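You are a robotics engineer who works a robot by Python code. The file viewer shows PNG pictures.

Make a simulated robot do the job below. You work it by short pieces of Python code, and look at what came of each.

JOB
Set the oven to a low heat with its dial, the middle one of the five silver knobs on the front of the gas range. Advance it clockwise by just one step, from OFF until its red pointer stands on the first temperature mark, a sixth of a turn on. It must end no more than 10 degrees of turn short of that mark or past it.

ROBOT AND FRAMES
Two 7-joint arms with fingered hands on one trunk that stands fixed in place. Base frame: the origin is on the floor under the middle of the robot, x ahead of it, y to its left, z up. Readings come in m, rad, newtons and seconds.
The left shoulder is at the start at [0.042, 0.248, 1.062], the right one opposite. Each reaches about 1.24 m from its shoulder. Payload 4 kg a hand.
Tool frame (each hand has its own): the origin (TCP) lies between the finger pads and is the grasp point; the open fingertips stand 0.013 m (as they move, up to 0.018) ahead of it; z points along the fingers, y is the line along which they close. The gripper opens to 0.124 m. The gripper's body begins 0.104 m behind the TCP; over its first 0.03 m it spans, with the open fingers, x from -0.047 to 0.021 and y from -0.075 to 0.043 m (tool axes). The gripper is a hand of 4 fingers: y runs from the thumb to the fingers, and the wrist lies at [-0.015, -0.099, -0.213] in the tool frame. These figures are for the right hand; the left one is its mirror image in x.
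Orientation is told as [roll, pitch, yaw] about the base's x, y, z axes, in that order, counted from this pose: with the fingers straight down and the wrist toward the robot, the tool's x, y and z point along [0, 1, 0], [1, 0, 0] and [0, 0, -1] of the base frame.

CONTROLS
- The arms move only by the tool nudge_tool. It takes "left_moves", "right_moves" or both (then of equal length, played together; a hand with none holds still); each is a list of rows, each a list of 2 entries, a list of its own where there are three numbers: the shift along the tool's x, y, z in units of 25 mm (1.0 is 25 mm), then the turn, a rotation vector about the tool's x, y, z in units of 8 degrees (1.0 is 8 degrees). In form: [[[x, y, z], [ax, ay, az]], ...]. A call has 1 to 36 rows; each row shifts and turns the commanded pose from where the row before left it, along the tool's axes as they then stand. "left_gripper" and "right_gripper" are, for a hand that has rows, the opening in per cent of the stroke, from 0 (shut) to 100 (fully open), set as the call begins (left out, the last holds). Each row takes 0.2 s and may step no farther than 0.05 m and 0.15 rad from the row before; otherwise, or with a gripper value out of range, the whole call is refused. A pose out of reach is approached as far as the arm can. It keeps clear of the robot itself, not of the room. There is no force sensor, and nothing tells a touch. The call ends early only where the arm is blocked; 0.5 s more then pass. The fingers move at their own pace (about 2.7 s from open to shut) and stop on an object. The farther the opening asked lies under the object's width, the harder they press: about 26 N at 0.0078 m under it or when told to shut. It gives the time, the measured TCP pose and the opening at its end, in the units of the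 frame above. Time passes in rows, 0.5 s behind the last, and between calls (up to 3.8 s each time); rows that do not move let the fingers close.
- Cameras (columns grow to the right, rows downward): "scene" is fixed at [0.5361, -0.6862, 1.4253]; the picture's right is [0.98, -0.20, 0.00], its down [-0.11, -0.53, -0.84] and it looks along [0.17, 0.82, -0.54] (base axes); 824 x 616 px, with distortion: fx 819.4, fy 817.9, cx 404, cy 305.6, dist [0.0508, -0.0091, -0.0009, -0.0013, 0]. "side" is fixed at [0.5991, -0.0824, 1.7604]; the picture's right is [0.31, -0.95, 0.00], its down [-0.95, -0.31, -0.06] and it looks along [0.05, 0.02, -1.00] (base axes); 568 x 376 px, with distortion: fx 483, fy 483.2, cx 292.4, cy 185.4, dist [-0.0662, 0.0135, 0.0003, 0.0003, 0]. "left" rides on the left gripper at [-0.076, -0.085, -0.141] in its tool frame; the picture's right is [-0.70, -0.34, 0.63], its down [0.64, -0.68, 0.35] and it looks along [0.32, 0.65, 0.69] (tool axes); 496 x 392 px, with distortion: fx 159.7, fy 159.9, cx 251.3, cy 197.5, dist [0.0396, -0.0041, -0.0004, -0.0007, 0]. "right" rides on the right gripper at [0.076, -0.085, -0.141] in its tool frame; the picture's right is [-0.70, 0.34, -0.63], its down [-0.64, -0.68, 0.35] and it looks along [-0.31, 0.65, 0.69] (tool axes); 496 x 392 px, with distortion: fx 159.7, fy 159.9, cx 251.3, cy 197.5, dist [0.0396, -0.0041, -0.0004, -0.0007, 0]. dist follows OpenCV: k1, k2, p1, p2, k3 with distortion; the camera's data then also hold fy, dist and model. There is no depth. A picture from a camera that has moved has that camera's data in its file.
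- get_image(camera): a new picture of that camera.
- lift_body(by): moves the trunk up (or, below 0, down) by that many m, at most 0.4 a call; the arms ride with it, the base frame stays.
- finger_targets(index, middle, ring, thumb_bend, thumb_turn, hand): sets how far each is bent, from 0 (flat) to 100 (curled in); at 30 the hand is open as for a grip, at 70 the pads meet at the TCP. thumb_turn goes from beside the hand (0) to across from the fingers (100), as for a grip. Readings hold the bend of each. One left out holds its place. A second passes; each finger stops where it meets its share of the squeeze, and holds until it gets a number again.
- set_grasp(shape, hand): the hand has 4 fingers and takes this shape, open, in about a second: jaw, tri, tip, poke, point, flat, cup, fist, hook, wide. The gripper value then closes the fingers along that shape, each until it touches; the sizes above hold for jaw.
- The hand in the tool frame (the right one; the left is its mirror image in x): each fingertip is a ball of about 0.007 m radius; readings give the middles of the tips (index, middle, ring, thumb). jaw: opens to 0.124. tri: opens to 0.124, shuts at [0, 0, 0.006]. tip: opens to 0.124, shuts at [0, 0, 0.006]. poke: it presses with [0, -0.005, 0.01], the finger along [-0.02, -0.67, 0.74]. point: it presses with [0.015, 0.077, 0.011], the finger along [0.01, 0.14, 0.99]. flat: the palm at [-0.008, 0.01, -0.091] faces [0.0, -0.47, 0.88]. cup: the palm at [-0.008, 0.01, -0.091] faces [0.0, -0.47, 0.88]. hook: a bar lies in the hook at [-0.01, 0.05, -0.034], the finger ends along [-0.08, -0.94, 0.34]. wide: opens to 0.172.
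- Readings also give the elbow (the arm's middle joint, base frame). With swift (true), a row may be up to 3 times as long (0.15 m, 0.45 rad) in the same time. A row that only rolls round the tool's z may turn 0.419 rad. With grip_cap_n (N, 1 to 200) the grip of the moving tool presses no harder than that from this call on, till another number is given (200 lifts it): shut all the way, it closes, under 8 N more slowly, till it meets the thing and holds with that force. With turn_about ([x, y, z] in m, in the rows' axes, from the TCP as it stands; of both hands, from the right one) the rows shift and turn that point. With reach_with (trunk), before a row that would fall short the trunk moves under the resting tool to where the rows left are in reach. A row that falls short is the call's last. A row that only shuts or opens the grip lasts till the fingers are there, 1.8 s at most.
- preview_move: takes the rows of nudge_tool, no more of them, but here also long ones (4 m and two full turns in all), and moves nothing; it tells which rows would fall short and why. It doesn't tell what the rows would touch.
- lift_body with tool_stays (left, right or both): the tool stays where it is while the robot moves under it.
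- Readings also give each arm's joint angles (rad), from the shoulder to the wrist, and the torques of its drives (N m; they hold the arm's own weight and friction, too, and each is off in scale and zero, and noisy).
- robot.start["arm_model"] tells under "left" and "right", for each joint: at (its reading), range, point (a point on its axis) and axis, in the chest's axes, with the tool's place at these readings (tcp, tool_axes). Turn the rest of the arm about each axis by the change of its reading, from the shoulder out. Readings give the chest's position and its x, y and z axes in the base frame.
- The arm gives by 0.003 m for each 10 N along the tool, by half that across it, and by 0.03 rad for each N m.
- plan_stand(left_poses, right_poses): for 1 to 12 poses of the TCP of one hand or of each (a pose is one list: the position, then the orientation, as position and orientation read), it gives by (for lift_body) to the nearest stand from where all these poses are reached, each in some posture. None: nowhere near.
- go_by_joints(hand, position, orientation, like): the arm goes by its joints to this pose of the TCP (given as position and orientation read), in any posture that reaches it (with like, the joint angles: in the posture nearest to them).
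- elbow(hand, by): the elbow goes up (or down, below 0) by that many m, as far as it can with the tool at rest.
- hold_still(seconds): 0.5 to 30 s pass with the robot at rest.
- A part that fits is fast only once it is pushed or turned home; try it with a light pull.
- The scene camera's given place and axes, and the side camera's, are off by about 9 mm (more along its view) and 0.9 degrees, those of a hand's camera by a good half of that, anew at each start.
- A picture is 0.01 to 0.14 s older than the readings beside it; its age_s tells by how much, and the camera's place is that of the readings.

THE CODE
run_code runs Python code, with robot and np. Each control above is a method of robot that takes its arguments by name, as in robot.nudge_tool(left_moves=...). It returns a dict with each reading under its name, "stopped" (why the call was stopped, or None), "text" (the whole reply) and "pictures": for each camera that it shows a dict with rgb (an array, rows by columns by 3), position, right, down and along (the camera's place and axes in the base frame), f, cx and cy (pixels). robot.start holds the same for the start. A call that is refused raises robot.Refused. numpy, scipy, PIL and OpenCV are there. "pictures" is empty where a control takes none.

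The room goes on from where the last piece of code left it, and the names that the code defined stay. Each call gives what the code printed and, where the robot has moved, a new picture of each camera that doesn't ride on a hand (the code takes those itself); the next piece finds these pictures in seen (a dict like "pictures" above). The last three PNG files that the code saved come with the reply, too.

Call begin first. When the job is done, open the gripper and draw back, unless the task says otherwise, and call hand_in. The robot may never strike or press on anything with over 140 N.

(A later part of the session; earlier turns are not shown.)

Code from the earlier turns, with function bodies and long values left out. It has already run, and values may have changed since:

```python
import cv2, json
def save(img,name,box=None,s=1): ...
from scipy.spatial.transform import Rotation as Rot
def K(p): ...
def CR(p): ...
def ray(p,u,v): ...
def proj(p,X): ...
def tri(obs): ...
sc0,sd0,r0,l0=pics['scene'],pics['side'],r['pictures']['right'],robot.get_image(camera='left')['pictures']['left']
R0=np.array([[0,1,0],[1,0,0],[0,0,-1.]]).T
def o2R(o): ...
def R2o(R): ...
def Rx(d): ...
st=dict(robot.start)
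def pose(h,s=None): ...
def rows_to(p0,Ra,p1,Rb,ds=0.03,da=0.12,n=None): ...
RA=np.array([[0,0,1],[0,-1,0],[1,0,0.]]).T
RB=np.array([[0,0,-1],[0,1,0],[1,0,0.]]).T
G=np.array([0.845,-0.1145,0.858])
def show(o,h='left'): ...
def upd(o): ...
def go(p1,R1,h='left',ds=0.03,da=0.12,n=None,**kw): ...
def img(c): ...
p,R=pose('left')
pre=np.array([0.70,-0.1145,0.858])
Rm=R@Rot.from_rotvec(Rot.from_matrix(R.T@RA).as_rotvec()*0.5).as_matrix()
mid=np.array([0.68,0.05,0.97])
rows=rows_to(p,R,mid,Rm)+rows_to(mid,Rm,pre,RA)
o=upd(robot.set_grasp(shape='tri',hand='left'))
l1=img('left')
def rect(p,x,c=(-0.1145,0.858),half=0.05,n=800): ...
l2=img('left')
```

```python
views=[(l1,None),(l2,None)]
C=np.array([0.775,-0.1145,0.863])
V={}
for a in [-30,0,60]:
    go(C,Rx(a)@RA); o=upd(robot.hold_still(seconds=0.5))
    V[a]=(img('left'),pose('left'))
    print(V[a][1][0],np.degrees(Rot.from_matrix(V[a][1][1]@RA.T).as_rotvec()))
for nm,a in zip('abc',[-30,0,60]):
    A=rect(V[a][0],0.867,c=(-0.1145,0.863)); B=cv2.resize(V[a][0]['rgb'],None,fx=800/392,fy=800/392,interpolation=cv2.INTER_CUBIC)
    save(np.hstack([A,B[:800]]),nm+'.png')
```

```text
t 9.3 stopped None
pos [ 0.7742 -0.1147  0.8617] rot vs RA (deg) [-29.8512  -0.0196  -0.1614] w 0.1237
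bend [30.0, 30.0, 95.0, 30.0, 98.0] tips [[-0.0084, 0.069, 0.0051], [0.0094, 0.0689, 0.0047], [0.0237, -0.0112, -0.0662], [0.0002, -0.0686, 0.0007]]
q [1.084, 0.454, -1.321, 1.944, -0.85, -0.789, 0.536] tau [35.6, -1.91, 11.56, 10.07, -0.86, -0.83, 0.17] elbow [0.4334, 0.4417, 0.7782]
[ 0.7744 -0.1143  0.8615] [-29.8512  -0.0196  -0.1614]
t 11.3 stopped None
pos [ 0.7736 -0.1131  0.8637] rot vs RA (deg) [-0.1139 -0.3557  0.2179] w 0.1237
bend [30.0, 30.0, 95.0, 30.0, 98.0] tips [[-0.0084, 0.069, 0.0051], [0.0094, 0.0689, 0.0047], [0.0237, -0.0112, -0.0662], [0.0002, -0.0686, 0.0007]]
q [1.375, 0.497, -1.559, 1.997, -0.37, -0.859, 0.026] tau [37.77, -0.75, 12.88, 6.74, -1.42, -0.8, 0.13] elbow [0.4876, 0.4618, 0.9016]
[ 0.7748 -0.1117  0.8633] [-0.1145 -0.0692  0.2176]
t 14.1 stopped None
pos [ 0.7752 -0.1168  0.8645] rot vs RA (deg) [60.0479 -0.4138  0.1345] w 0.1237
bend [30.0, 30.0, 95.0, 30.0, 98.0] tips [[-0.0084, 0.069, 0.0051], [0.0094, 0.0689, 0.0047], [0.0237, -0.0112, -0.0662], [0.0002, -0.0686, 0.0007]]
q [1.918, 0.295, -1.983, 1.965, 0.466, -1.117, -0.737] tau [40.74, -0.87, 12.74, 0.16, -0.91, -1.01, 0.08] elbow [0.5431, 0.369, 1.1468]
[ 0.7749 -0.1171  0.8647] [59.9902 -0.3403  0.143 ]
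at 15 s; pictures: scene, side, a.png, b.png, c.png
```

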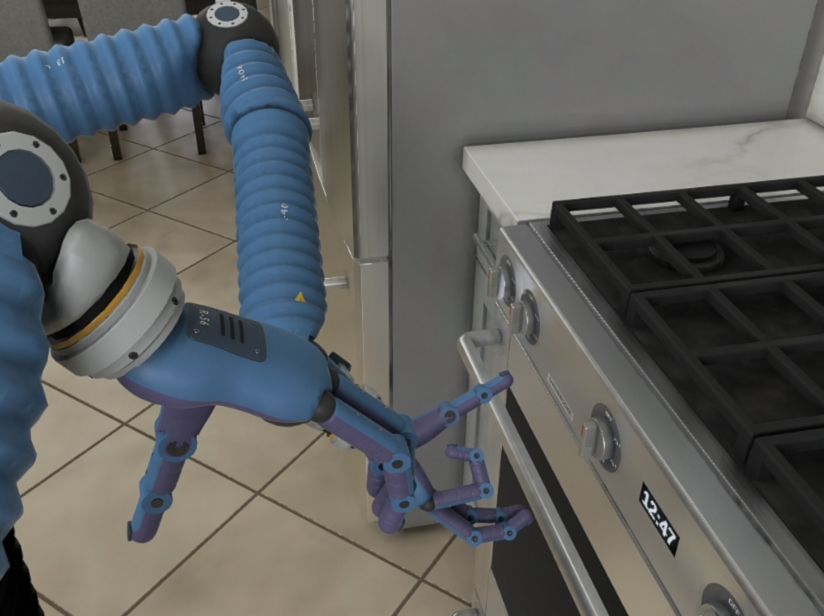

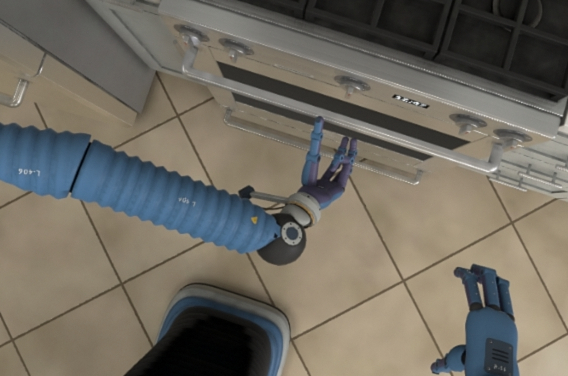

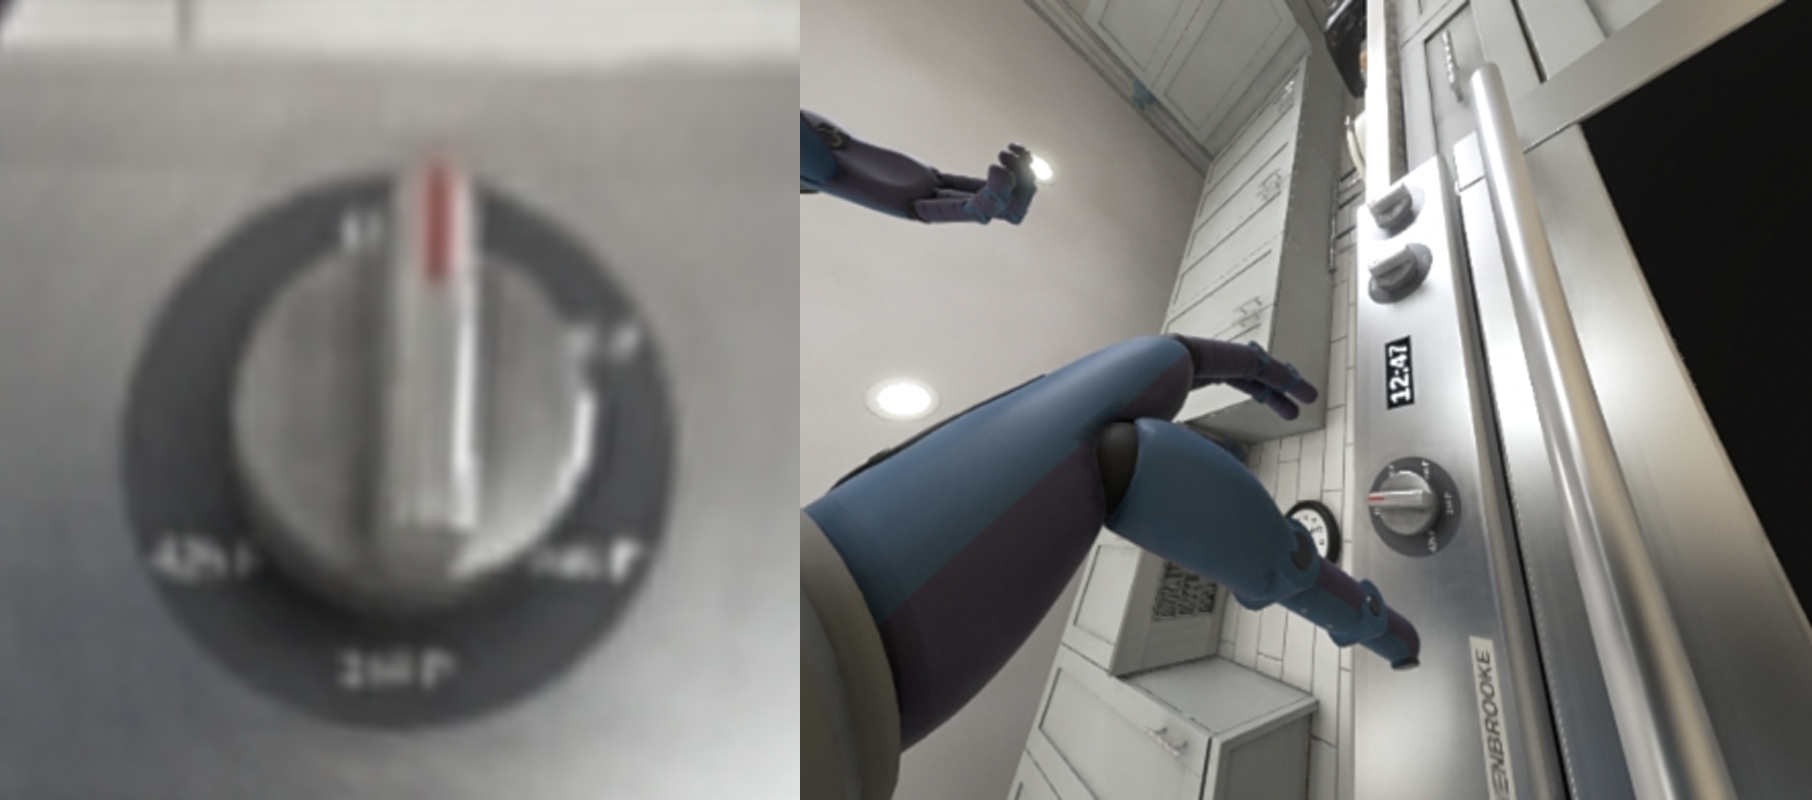

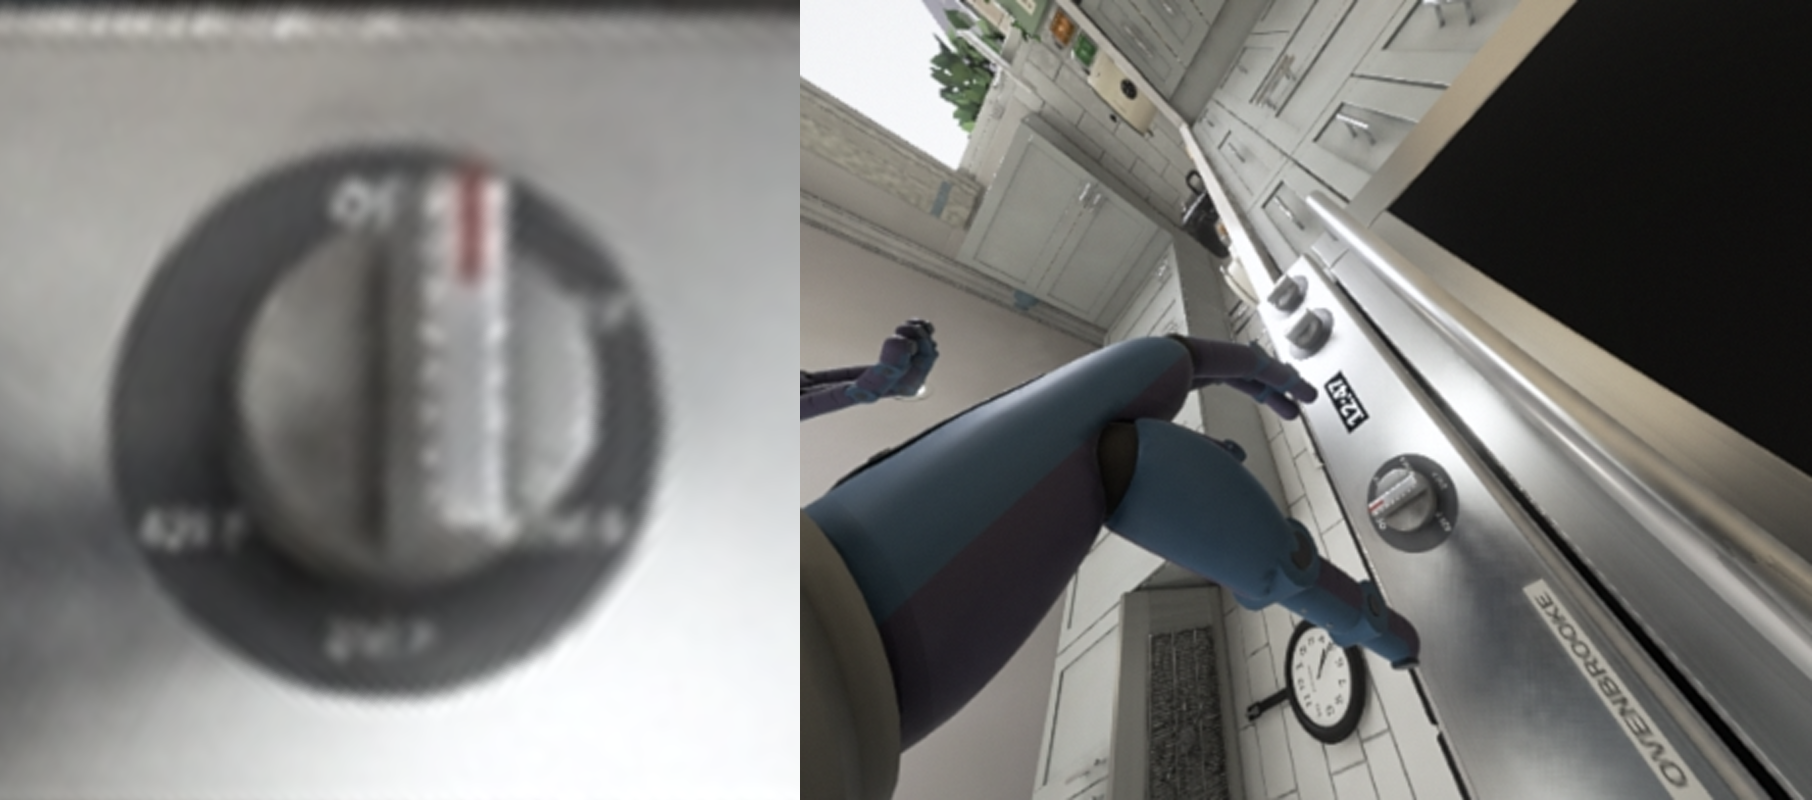

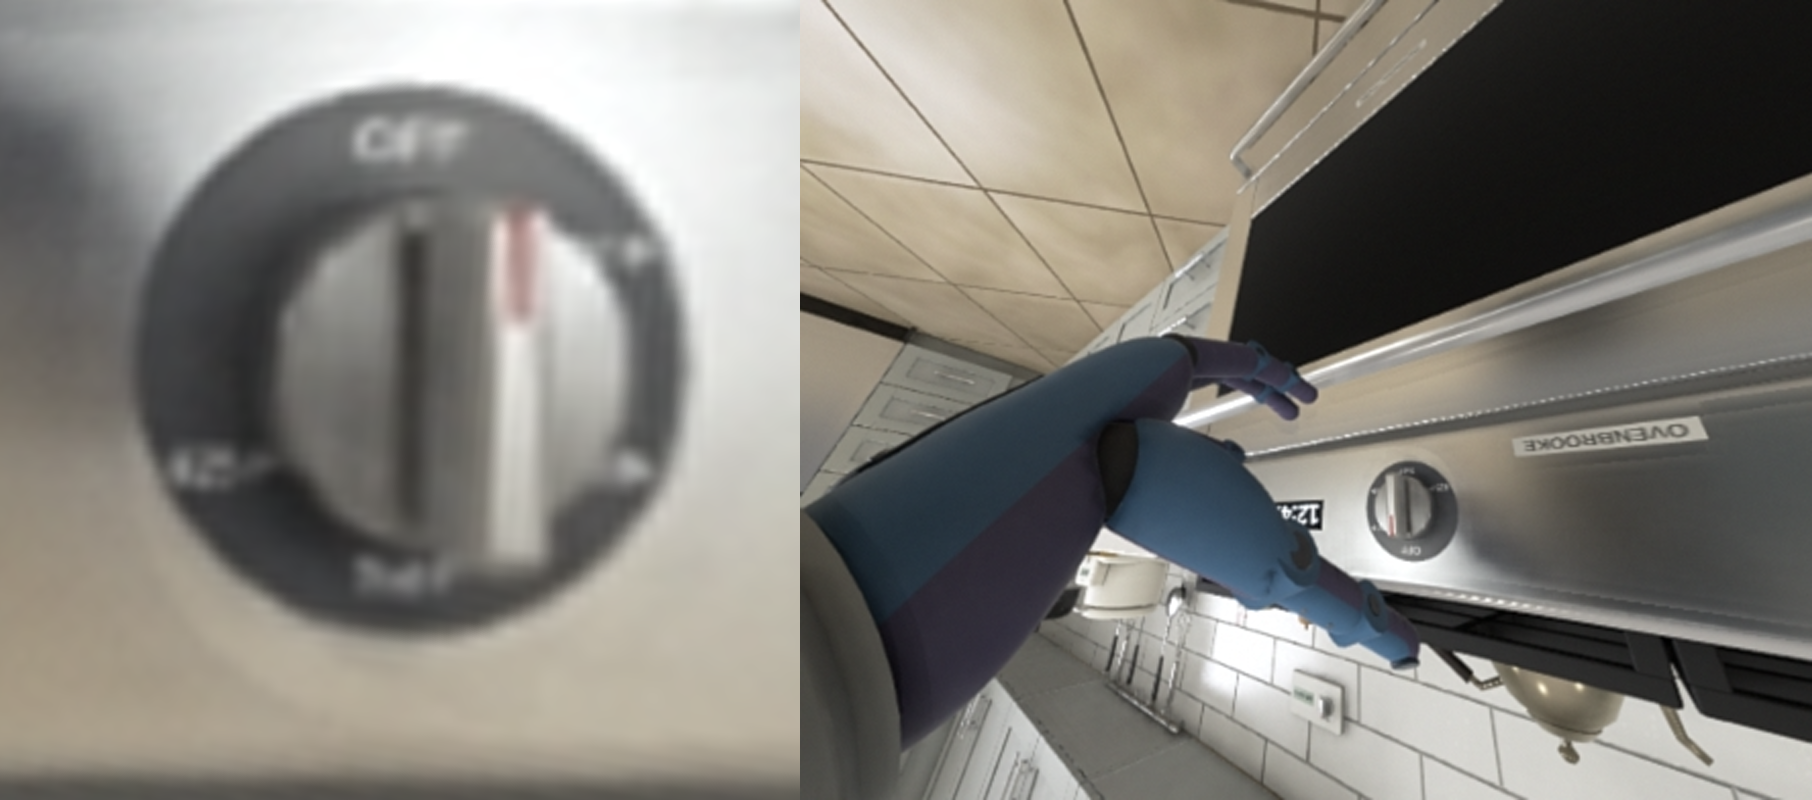

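```python
def rect2(p,x,y0,y1,z0,z1,ppm=4000):
    ys=np.arange(y0,y1,-1/ppm); zs=np.arange(z0,z1,-1/ppm)
    Y,Z=np.meshgrid(ys,zs); sh=Y.shape
    X=np.stack([np.full_like(Y,x),Y,Z],-1).reshape(-1,3)
    cc=(X-p['position'])@CR(p); xy=cc[:,:2]/cc[:,2:]
    k1,k2,p1,p2,k3=p['dist']; r2=(xy**2).sum(1); g=1+k1*r2+k2*r2**2+k3*r2**3
    u=xy[:,0]*g+2*p1*xy[:,0]*xy[:,1]+p2*(r2+2*xy[:,0]**2); v=xy[:,1]*g+p1*(r2+2*xy[:,1]**2)+2*p2*xy[:,0]*xy[:,1]
    u=(u*p['f']+p['cx']).reshape(sh).astype(np.float32); v=(v*p['fy']+p['cy']).reshape(sh).astype(np.float32)
    return cv2.remap(p['rgb'],u,v,cv2.INTER_CUBIC)
VS=[l1,l2,V[-30][0],V[0][0],V[60][0],sc0]
ims=[rect2(p,0.867,0.06,-0.29,0.91,0.8101) for p in VS]
print(ims[0].shape)
save(np.vstack(ims[:3]),'a.png'); save(np.vstack(ims[3:]),'b.png')
# fingertips in the hand camera
p,R=V[60][1]
tips=np.array(st['left_fingertips'])
uv=proj(V[60][0],p+tips@R.T); print(uv)
im=cv2.resize(V[60][0]['rgb'],None,fx=5,fy=5,interpolation=cv2.INTER_CUBIC)
for u,v in uv: cv2.circle(im,(int((u+.5)*5),int((v+.5)*5)),3,(255,255,0),-1)
save(im,'c.png',(1000,800,1700,1750))
```

```text
(400, 1400, 3)
[[247.7784 190.9063]
 [238.9962 199.0714]
 [195.2985 248.5493]
 [291.2101 306.413 ]]
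at 15 s; pictures: a.png, b.png, c.png
```

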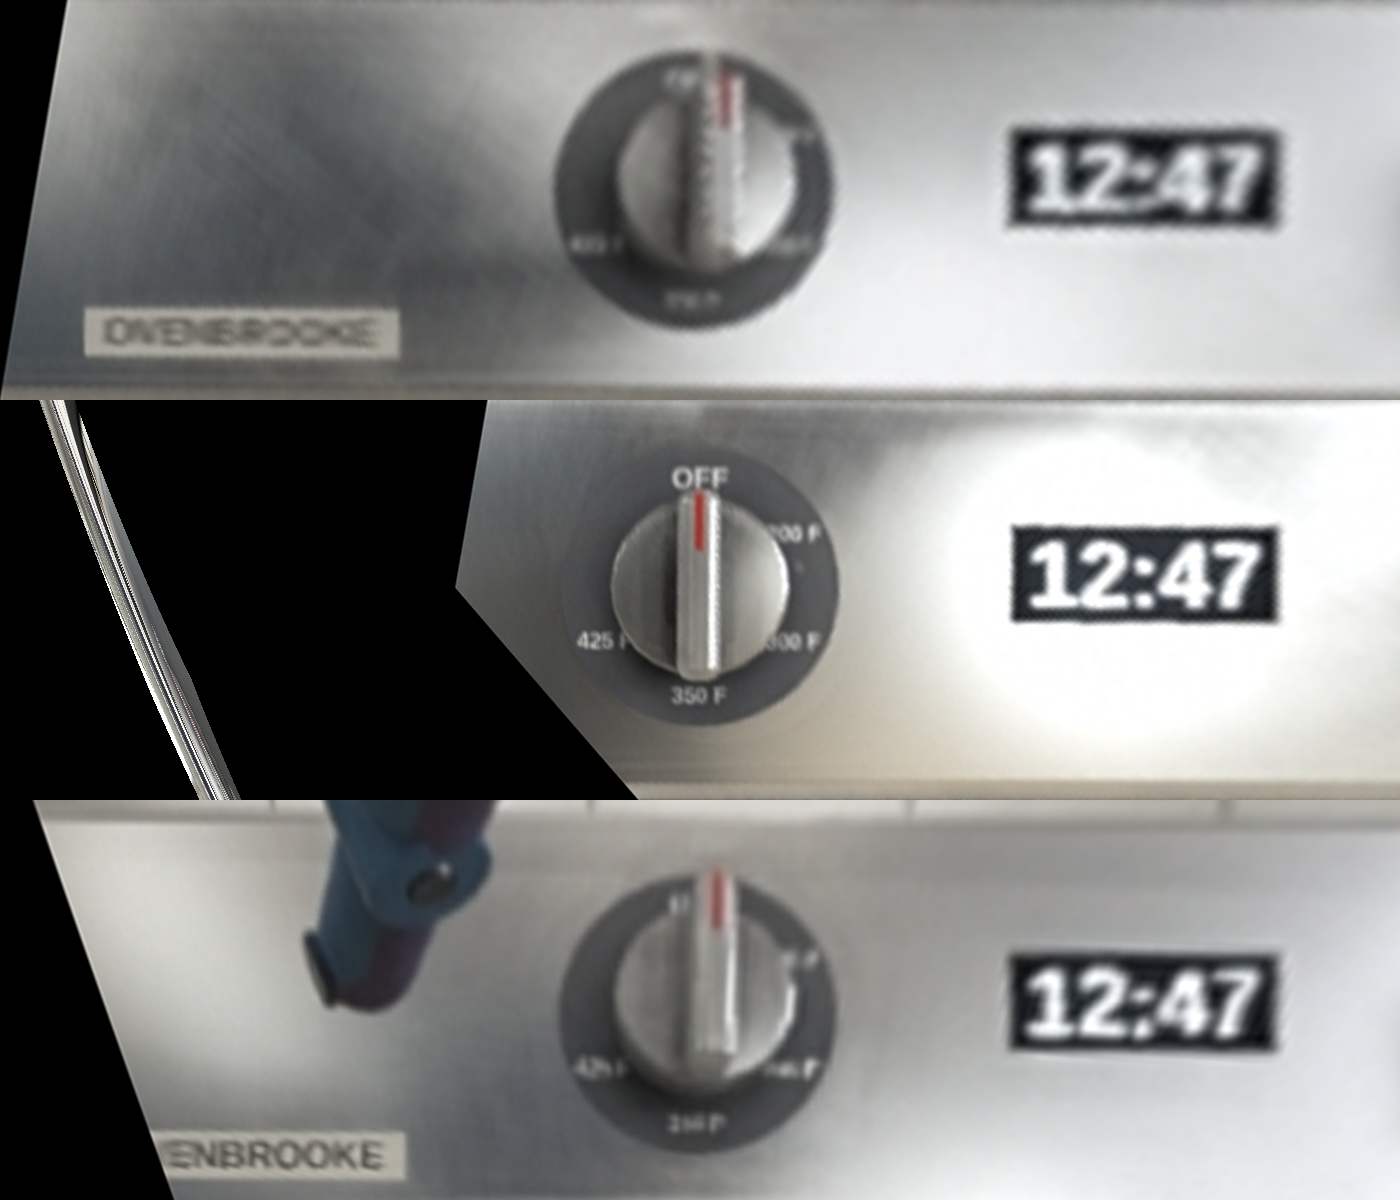

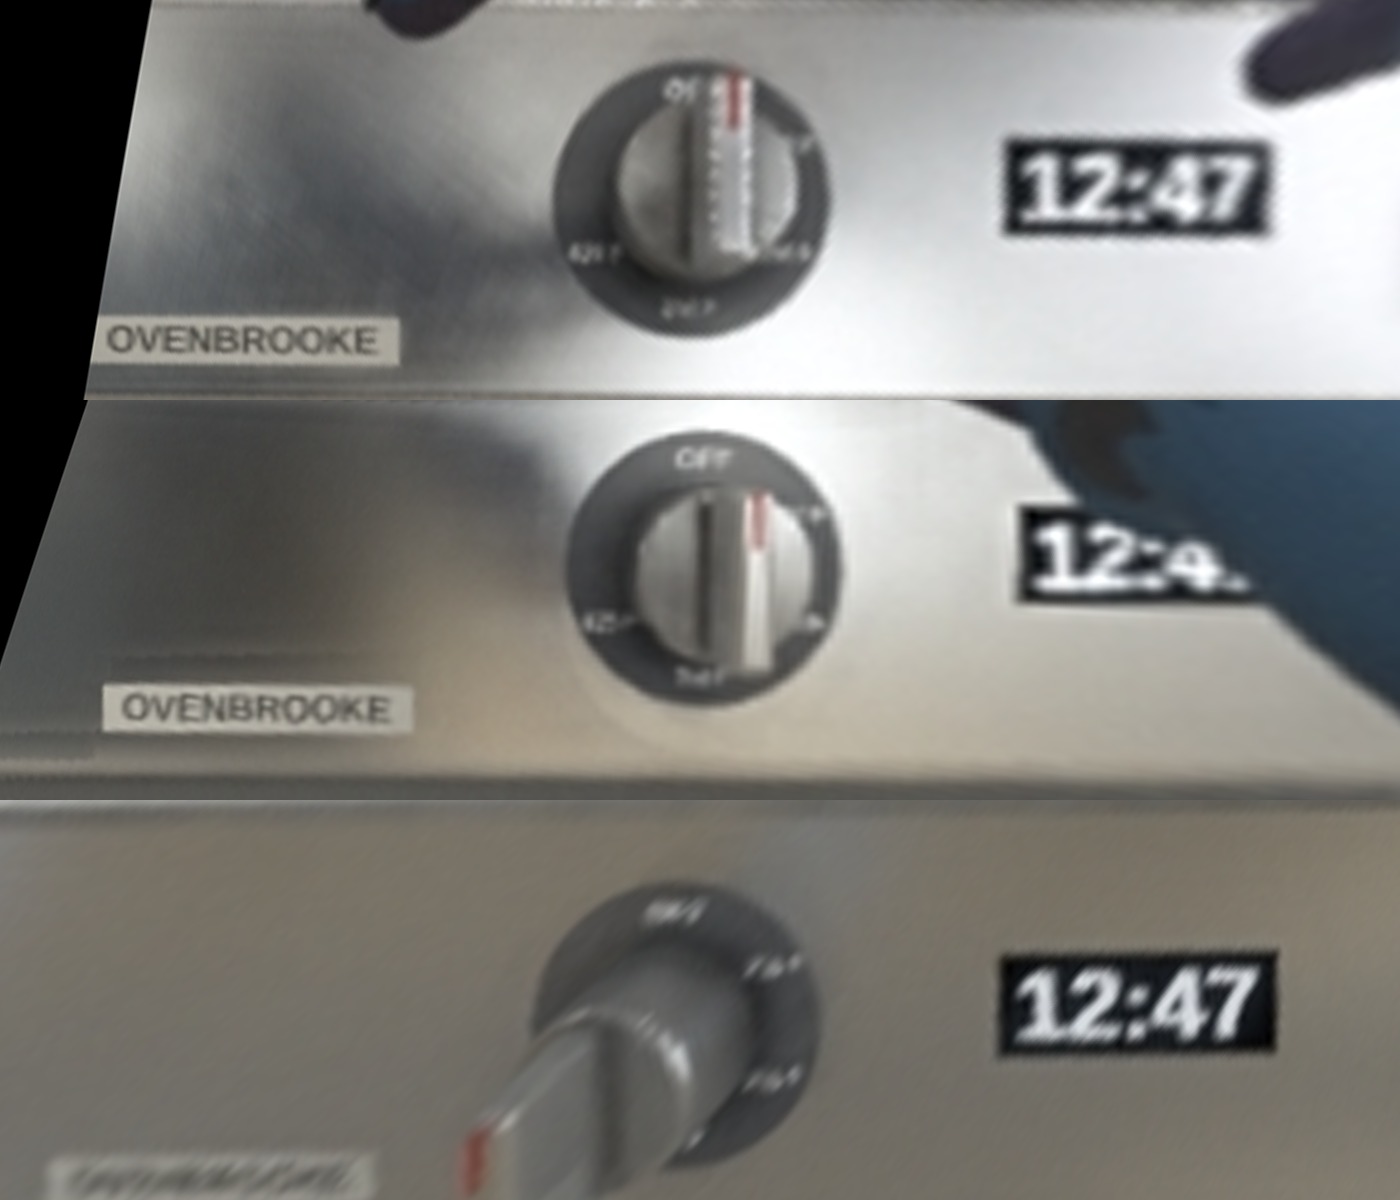

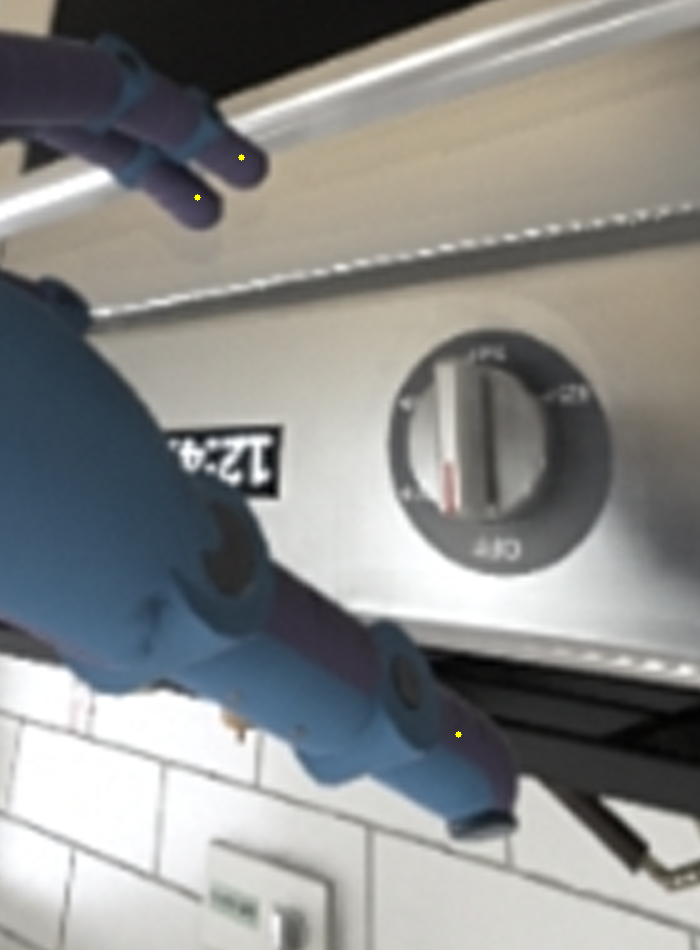

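```python
from scipy.optimize import least_squares
# features in rectified pictures (4 px/mm)
F={0:dict(disc=(694,189),red=(727,127),cTL=(1009,128),cBL=(1009,226),cTR=(1280,129),cBR=(1280,227),lTR=(400,309),lBR=(400,358),lTL=(85,307),lBL=(85,357)),
   1:dict(disc=(700,186),red=(700,150),cTL=(1012,126),cBL=(1012,221),cTR=(1280,127),cBR=(1280,222)),
   2:dict(disc=(698,213),red=(717,130),cTL=(1010,154),cBL=(1010,250),cTR=(1279,154),cBR=(1279,251),lTR=(406,332),lBR=(406,380)),
   3:dict(disc=(692,198),red=(734,129),cTL=(1005,139),cBL=(1004,236),cTR=(1272,141),cBR=(1271,237),lTR=(399,318),lBR=(399,366)),
   4:dict(disc=(704,167),red=(758,151),cTL=(1018,107),cBL=(1018,202),lTR=(413,287),lBR=(413,333),lTL=(103,285),lBL=(103,332)),
   5:dict(disc=(677,223),red=(472,392),cTL=(999,157),cBL=(998,256),cTR=(1278,151),cBR=(1277,251))}
OB=[]
for i,d in F.items():
    for k,(a,b) in d.items():
        X=np.array([0.867,0.06-a/4000,0.91-b/4000]); OB.append((i,k,proj(VS[i],X)[0]))
names=sorted({k for _,k,_ in OB})
def corr(p,d):
    q=dict(p); R=CR(p); Rn=R@Rot.from_rotvec(d[3:]).as_matrix()
    q['position']=p['position']+R@d[:3]; q['right'],q['down'],q['along']=Rn.T; return q
tipobs=[(0,((1000+244)/5-.5,(800+164)/5-.5)),(1,((1000+199)/5-.5,(800+205)/5-.5)),(3,((1000+478)/5-.5,(800+787)/5-.5))]
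def res(x,usetips=True):
    dl=x[:6]; ds=x[6:12]; dv=x[12:42].reshape(5,6); P=dict(zip(names,x[42:].reshape(-1,3)))
    cams=[corr(corr(VS[i],dl),dv[i]) for i in range(5)]+[corr(VS[5],ds)]
    r=[(proj(cams[i],P[k])[0]-uv)/0.4 for i,k,uv in OB]
    if usetips:
        c=corr(VS[4],dl); p,R=V[60][1]
        r+=[(proj(c,p+R@tips[j])[0]-np.array(uv))/(1.0 if j<3 else 3) for j,uv in tipobs]
    r+=[dl[:3]/0.004,dl[3:]/0.007,ds[:3]/0.007,ds[3:]/0.012,dv[:,:3].ravel()/0.0007,dv[:,3:].ravel()/0.003]
    return np.concatenate(r)
x0=np.concatenate([np.zeros(42)]+[tri([(VS[i],*uv) for i,kk,uv in OB if kk==k])[0] for k in names])
for ut in [False,True]:
    s=least_squares(res,x0,args=(ut,),x_scale=0.01)
    cov=np.linalg.inv(s.jac.T@s.jac); sd=np.sqrt(np.diag(cov))
    print('cost',s.cost,'cam',s.x[:6],'scene',s.x[6:12])
    for k,P,e in zip(names,s.x[42:].reshape(-1,3),sd[42:].reshape(-1,3)): print(k,P,e)
DL=s.x[:6];DS=s.x[6:12]
print(s.fun[2*len(OB):2*len(OB)+6])
```

```text
cost 5.749124287183294 cam [-0.001  -0.0038  0.0028  0.0016 -0.002  -0.0073] scene [ 0.0016  0.0027 -0.0076  0.0038  0.0095  0.0028]
cBL [ 0.8725 -0.2008  0.8527] [0.0042 0.0011 0.0011]
cBR [ 0.8723 -0.2696  0.8528] [0.0042 0.0014 0.0013]
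cTL [ 0.8726 -0.2008  0.8772] [0.0042 0.0011 0.0011]
cTR [ 0.8724 -0.2696  0.8775] [0.0042 0.0014 0.0013]
disc [ 0.8731 -0.1207  0.8615] [0.0043 0.001  0.001 ]
lBL [0.8741 0.0341 0.8181] [0.0047 0.0015 0.0014]
lBR [ 0.8735 -0.046   0.8183] [0.0044 0.0012 0.0011]
lTL [0.8727 0.0339 0.8306] [0.0047 0.0015 0.0013]
lTR [ 0.8729 -0.0459  0.8305] [0.0044 0.0011 0.0011]
red [ 0.8463 -0.1208  0.869 ] [0.0041 0.001  0.001 ]
cost 7.157141923306527 cam [-0.0006 -0.0027  0.0048  0.0012 -0.0009 -0.0087] scene [ 0.0025  0.002  -0.0068  0.0032  0.0104  0.001 ]
cBL [ 0.8743 -0.2008  0.8534] [0.0019 0.0011 0.0009]
cBR [ 0.8741 -0.2695  0.8535] [0.002  0.0014 0.0011]
cTL [ 0.8743 -0.2007  0.8778] [0.0019 0.0011 0.0009]
cTR [ 0.8742 -0.2695  0.8781] [0.002  0.0014 0.0011]
disc [ 0.8749 -0.1208  0.862 ] [0.002  0.0009 0.0009]
lBL [0.8755 0.0337 0.8185] [0.0028 0.0014 0.0013]
lBR [ 0.875  -0.0462  0.8188] [0.0022 0.001  0.001 ]
lTL [0.8741 0.0335 0.831 ] [0.0028 0.0014 0.0013]
lTR [ 0.8744 -0.0462  0.831 ] [0.0022 0.001  0.001 ]
red [ 0.848  -0.1209  0.8695] [0.0019 0.0009 0.0008]
[-0.0131  0.5727 -0.0622  0.5906 -0.8112 -0.6951]
at 15 s; pictures: none, as the robot has not moved
```

```python
AX=np.array([0.0,-0.1208,0.862])
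def at(x): return np.array([x,AX[1],AX[2]])
go(at(0.775),RA,left_gripper=25)
upd(robot.hold_still(seconds=0.5))
go(at(0.815),RA,ds=0.012)
o=upd(robot.hold_still(seconds=0.5)); show(o)
def look(tag=''):
    global L,S,D
    L=img('left');S=img('scene');D=img('side')
    p,R=pose('left'); T=p+np.array(st['left_fingertips'])@R.T
    print('tips',T[[0,1,3]])
    save(L['rgb'],'a.png',(200,170,370,340),5)
    save(S['rgb'],'b.png',(500,370,660,510),6)
    save(D['rgb'],'c.png',(305,60,395,150),9)
look()
```

```text
t 16.9 stopped None
pos [ 0.7751 -0.1202  0.8613] rot vs RA (deg) [-0.1716  0.275  -0.1267] w 0.0306
bend [61.0, 62.0, 95.0, 60.0, 100.0] tips [[-0.0082, 0.0207, 0.0039], [0.0087, 0.0216, 0.0044], [0.0246, -0.0107, -0.0681], [0.0001, -0.0226, 0.0072]]
q [1.381, 0.487, -1.564, 1.986, -0.356, -0.853, 0.028] tau [37.87, -1.37, 12.75, 6.08, -0.98, -0.67, 0.12] elbow [0.4891, 0.4562, 0.9046]
t 18.7 stopped None
pos [ 0.815  -0.1206  0.8625] rot vs RA (deg) [-0.0581  0.2173  0.4466] w 0.0291
bend [60.0, 60.0, 95.0, 61.0, 100.0] tips [[-0.0087, 0.0214, 0.0051], [0.009, 0.0218, 0.0045], [0.0243, -0.0102, -0.0669], [0.0005, -0.0218, 0.0069]]
q [1.401, 0.468, -1.555, 1.901, -0.347, -0.796, 0.045] tau [39.77, -1.73, 13.54, 6.59, -0.84, -0.68, -0.02] elbow [0.4993, 0.4516, 0.9094]
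t 19.2 stopped None
pos [ 0.8149 -0.1206  0.8625] rot vs RA (deg) [-0.0581  0.2173  0.4466] w 0.0291
bend [60.0, 60.0, 95.0, 61.0, 100.0] tips [[-0.0087, 0.0214, 0.0051], [0.009, 0.0218, 0.0045], [0.0243, -0.0102, -0.0669], [0.0005, -0.0218, 0.0069]]
q [1.401, 0.468, -1.555, 1.901, -0.347, -0.796, 0.045] tau [39.7, -1.35, 13.7, 6.24, -0.93, -0.68, 0.08] elbow [0.4993, 0.4516, 0.9094]
tips [[ 0.8201 -0.142   0.8538]
 [ 0.8196 -0.1424  0.8715]
 [ 0.8216 -0.0987  0.863 ]]
at 19 s; pictures: scene, side, a.png, b.png, c.png
```

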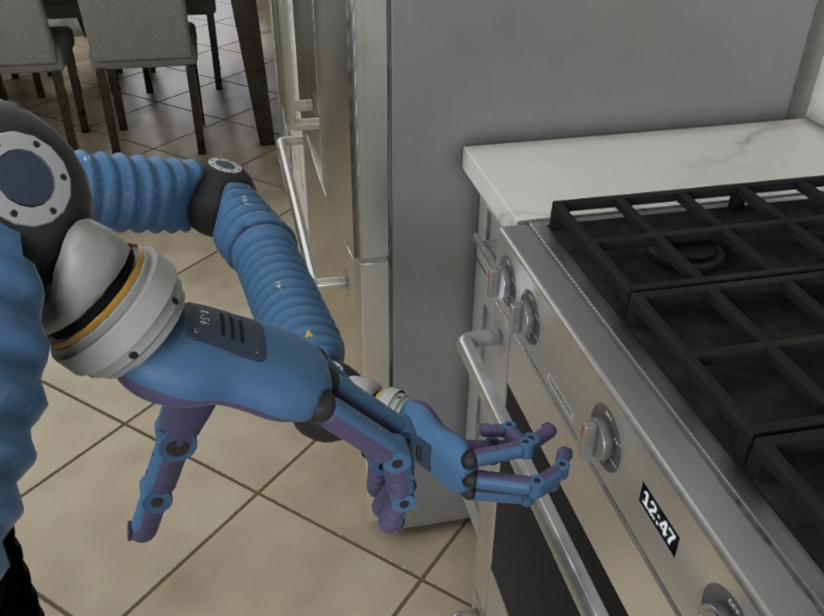

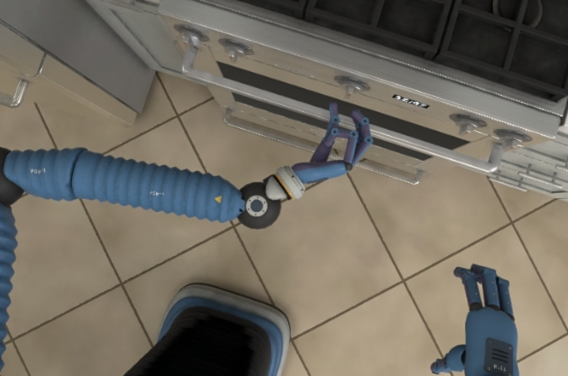

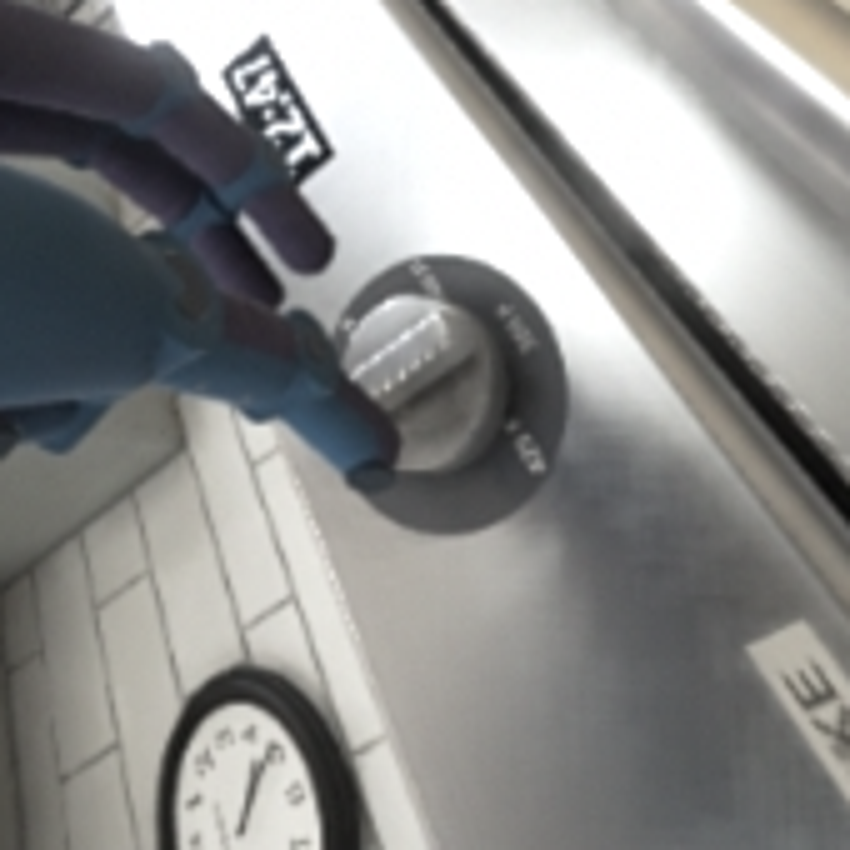

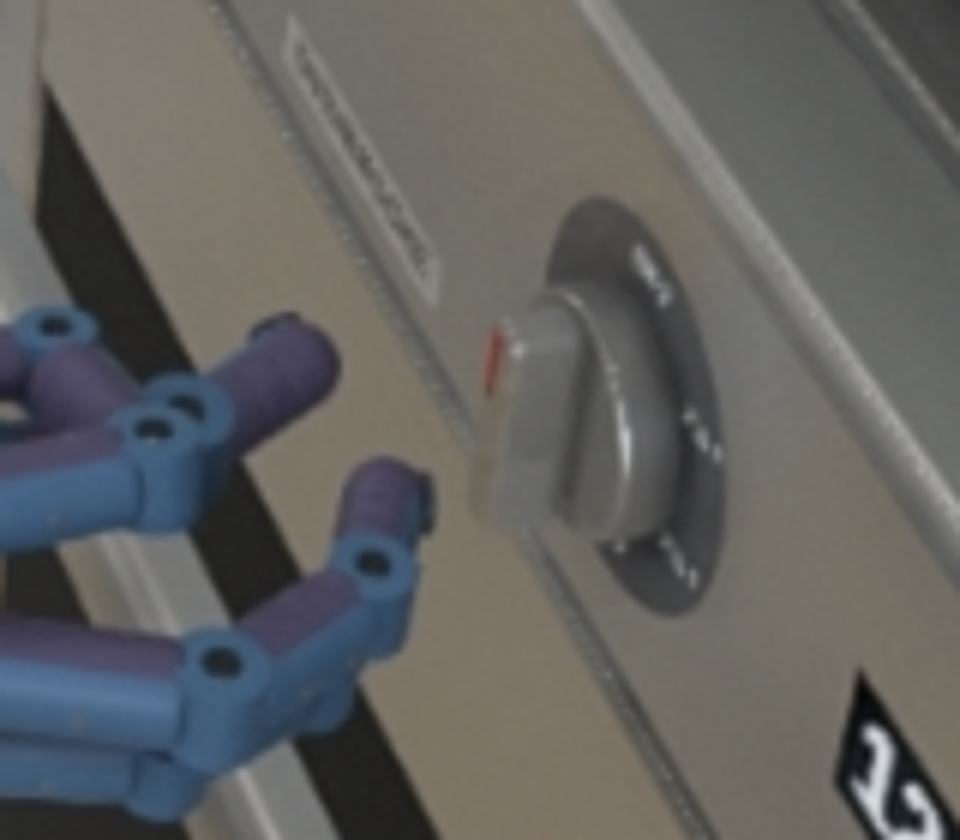

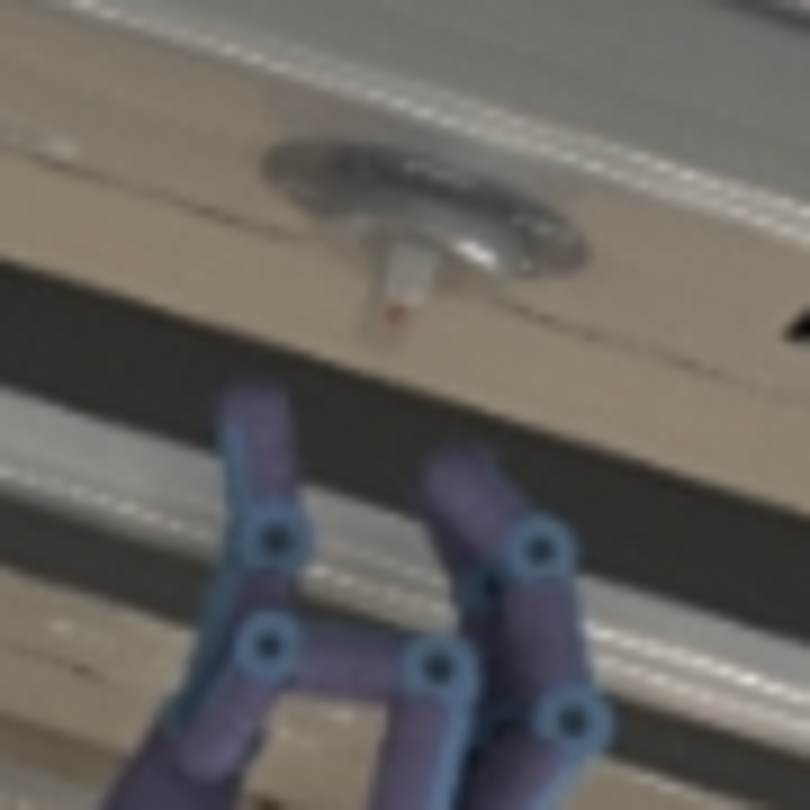

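```python
def spx(a,b): return 500+(a+.5)/6-.5,370+(b+.5)/6-.5
def dpx(a,b): return 305+(a+.5)/9-.5,60+(b+.5)/9-.5
p,R=pose('left'); T=p+np.array(st['left_fingertips'])@R.T
th=tri([(S,*spx(295,365)),(D,*dpx(256,415))]); mi=tri([(S,*spx(385,499)),(D,*dpx(456,482))]); rd=tri([(S,*spx(494,361)),(D,*dpx(395,314))])
print(th,T[3]-th[0]);print(mi,T[1]-mi[0]);print(rd, rd[0]+(T[3]-th[0]+T[1]-mi[0])/2)
Sc=corr(S,DS)
print((proj(Sc,T[[0,1,3]])-[500,370]+.5)*6)
# where the blade meets the knob body, and the blade's front edge, on the blade's right face (y=-0.1255)
def hit(p,uv,ax,val):
    o,d=ray(p,*uv); return o+d*(val-o[ax])/d[ax]
for q in [(578,400),(560,505),(510,380),(492,520)]: print(q,hit(Sc,spx(*q),1,-0.1255))
```

```text
(array([ 0.8141, -0.0926,  0.8583]), [0.0015, 0.0015]) [ 0.0076 -0.0062  0.0047]
(array([ 0.8117, -0.1364,  0.8679]), [0.001, 0.001]) [ 0.0079 -0.006   0.0036]
(array([ 0.8399, -0.1134,  0.8727]), [0.0015, 0.0015]) [ 0.8476 -0.1194  0.8768]
[[368.3516 571.4041]
 [377.7267 493.722 ]
 [288.2417 356.9894]]
(578, 400) [ 0.8623 -0.1255  0.869 ]
(560, 505) [ 0.8623 -0.1255  0.8453]
(510, 380) [ 0.8493 -0.1255  0.8758]
(492, 520) [ 0.8502 -0.1255  0.8442]
at 19 s; pictures: none, as the robot has not moved
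```

```python
AX=np.array([0.0,-0.1204,0.862])
go(at(0.8470),RA,ds=0.006)
o=upd(robot.hold_still(seconds=0.5)); show(o)
look()
```

```text
t 20.9 stopped None
pos [ 0.8471 -0.1202  0.8622] rot vs RA (deg) [-0.0003 -0.2981 -0.1263] w 0.0291
bend [60.0, 60.0, 95.0, 61.0, 100.0] tips [[-0.0087, 0.0214, 0.0051], [0.009, 0.0218, 0.0045], [0.0243, -0.0102, -0.0669], [0.0005, -0.0218, 0.0069]]
q [1.405, 0.454, -1.55, 1.824, -0.367, -0.726, 0.072] tau [40.68, -1.94, 13.68, 6.03, -0.8, -0.77, 0.0] elbow [0.5001, 0.4428, 0.913]
t 21.4 stopped None
pos [ 0.8474 -0.1199  0.8622] rot vs RA (deg) [-0.0003 -0.2981 -0.1263] w 0.0291
bend [60.0, 60.0, 95.0, 61.0, 100.0] tips [[-0.0087, 0.0214, 0.0051], [0.009, 0.0218, 0.0045], [0.0243, -0.0102, -0.0669], [0.0005, -0.0218, 0.0069]]
q [1.405, 0.456, -1.55, 1.824, -0.367, -0.726, 0.072] tau [41.34, -2.12, 13.65, 6.22, -0.83, -0.76, 0.07] elbow [0.5001, 0.4428, 0.913]
tips [[ 0.8525 -0.1413  0.8535]
 [ 0.8518 -0.1417  0.8712]
 [ 0.8543 -0.0981  0.8627]]
at 21 s; pictures: scene, side, a.png, b.png, c.png
```

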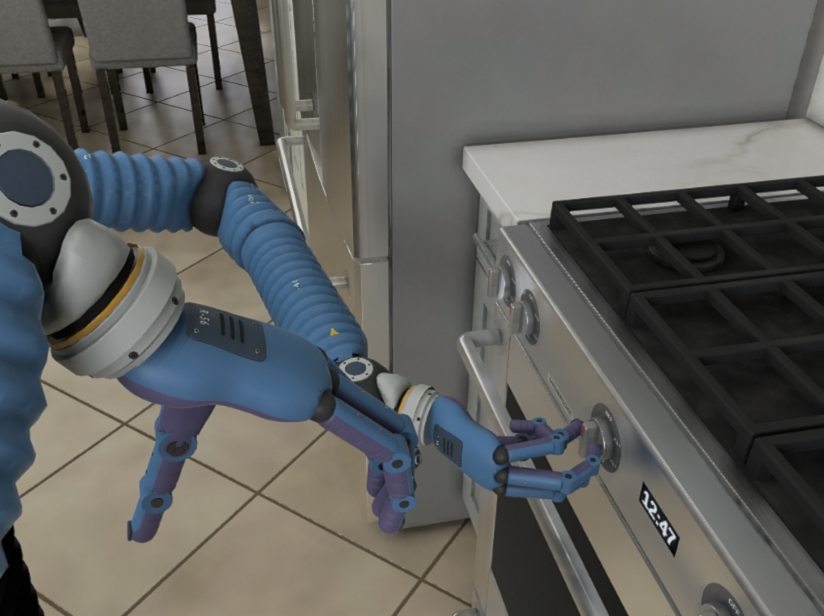

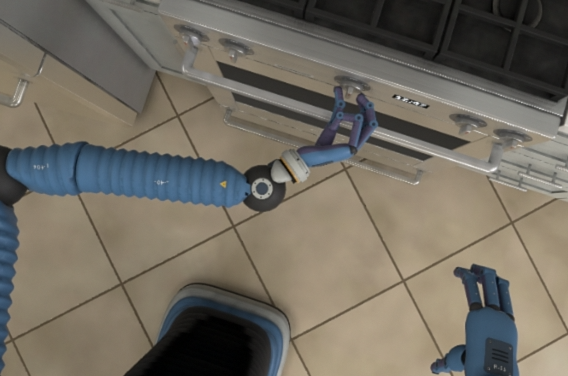

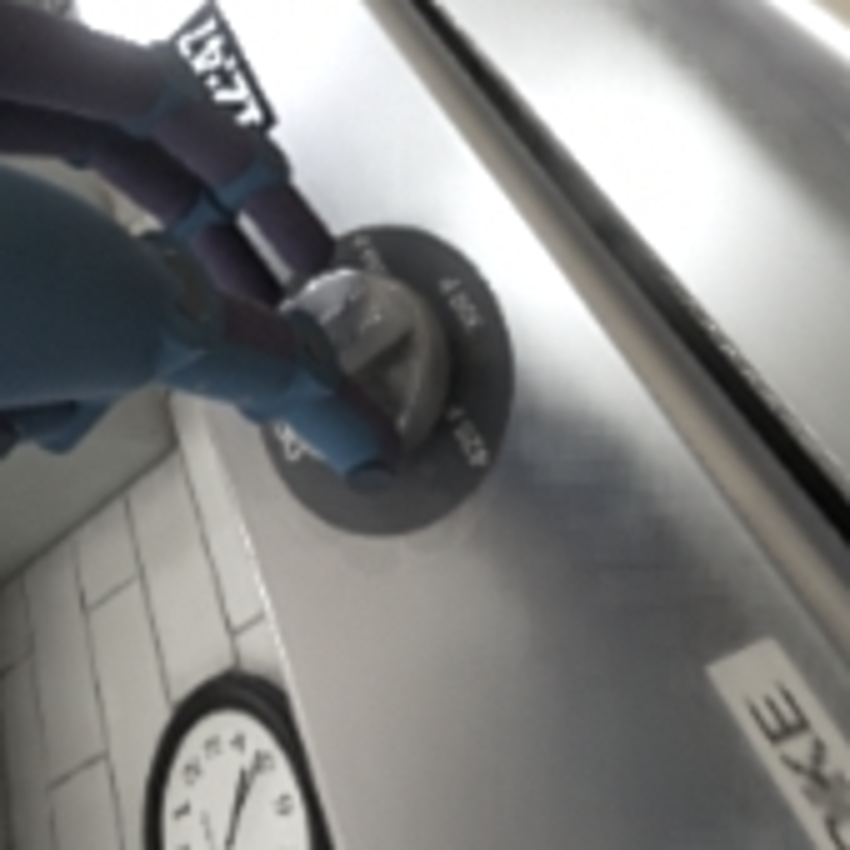

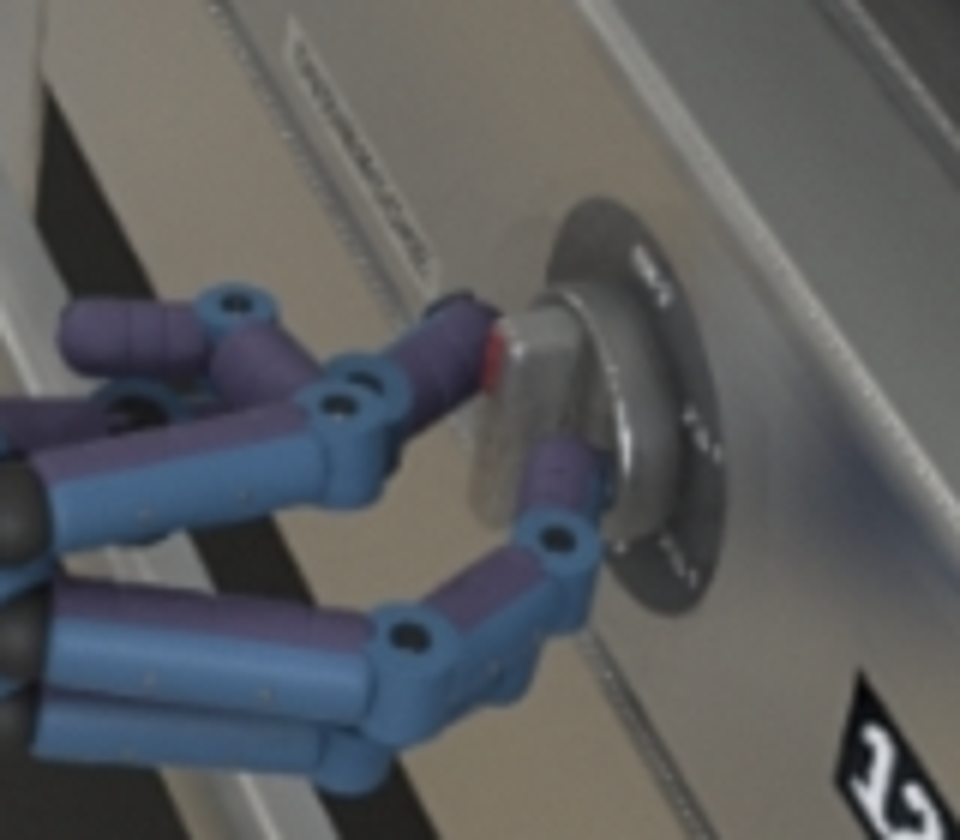

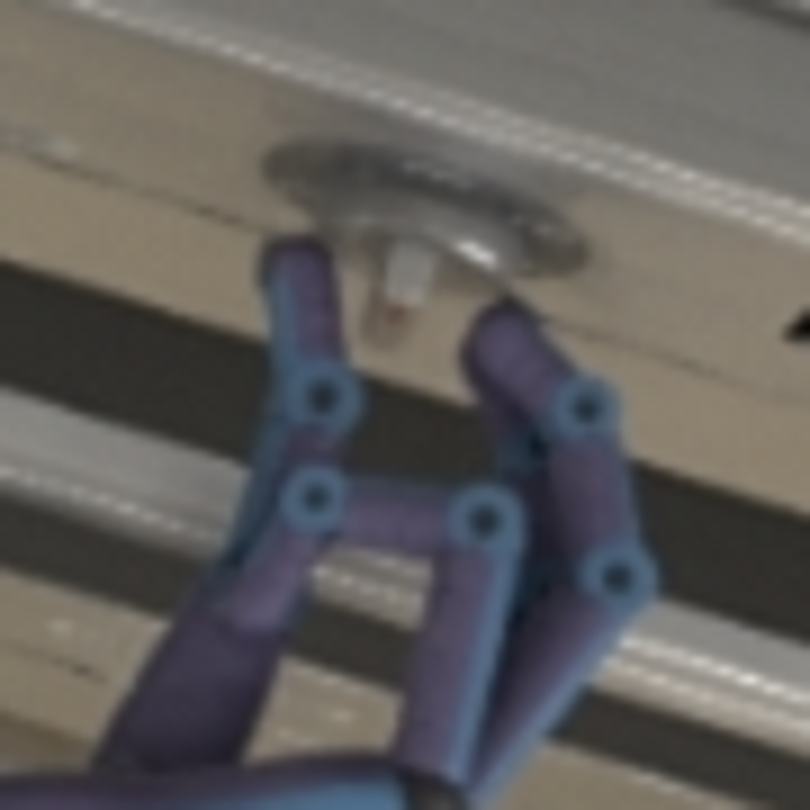

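```python
Z=[[0,0,0],[0,0,0]]
o=upd(robot.nudge_tool(left_moves=[Z]*5,left_gripper=0,grip_cap_n=20)); show(o)
o=upd(robot.hold_still(seconds=0.5)); show(o)
look()
```

```text
t 23.9 stopped None
pos [ 0.8472 -0.1197  0.8621] rot vs RA (deg) [-0.0003 -0.1263 -0.2981] w 0.0085
bend [69.0, 69.0, 100.0, 66.0, 100.0] tips [[-0.0088, 0.009, 0.0049], [0.0082, 0.0088, 0.0056], [0.0238, -0.0073, -0.08], [0.0006, -0.0117, 0.0071]]
q [1.405, 0.456, -1.55, 1.824, -0.368, -0.724, 0.072] tau [41.03, -2.73, 14.36, 5.56, -0.99, -0.78, 0.05] elbow [0.4998, 0.4436, 0.9115]
t 24.4 stopped None
pos [ 0.8472 -0.1197  0.8621] rot vs RA (deg) [-0.0003 -0.1263 -0.2981] w 0.0085
bend [69.0, 69.0, 100.0, 66.0, 100.0] tips [[-0.0088, 0.009, 0.0049], [0.0082, 0.0088, 0.0056], [0.0256, -0.0054, -0.0802], [0.0006, -0.0117, 0.0071]]
q [1.405, 0.456, -1.55, 1.824, -0.368, -0.724, 0.072] tau [41.63, -2.75, 14.23, 5.91, -0.94, -0.78, 0.07] elbow [0.4998, 0.4436, 0.9115]
tips [[ 0.8521 -0.1287  0.8533]
 [ 0.8527 -0.1285  0.8703]
 [ 0.8544 -0.108   0.8627]]
at 24 s; pictures: scene, side, a.png, b.png, c.png
```

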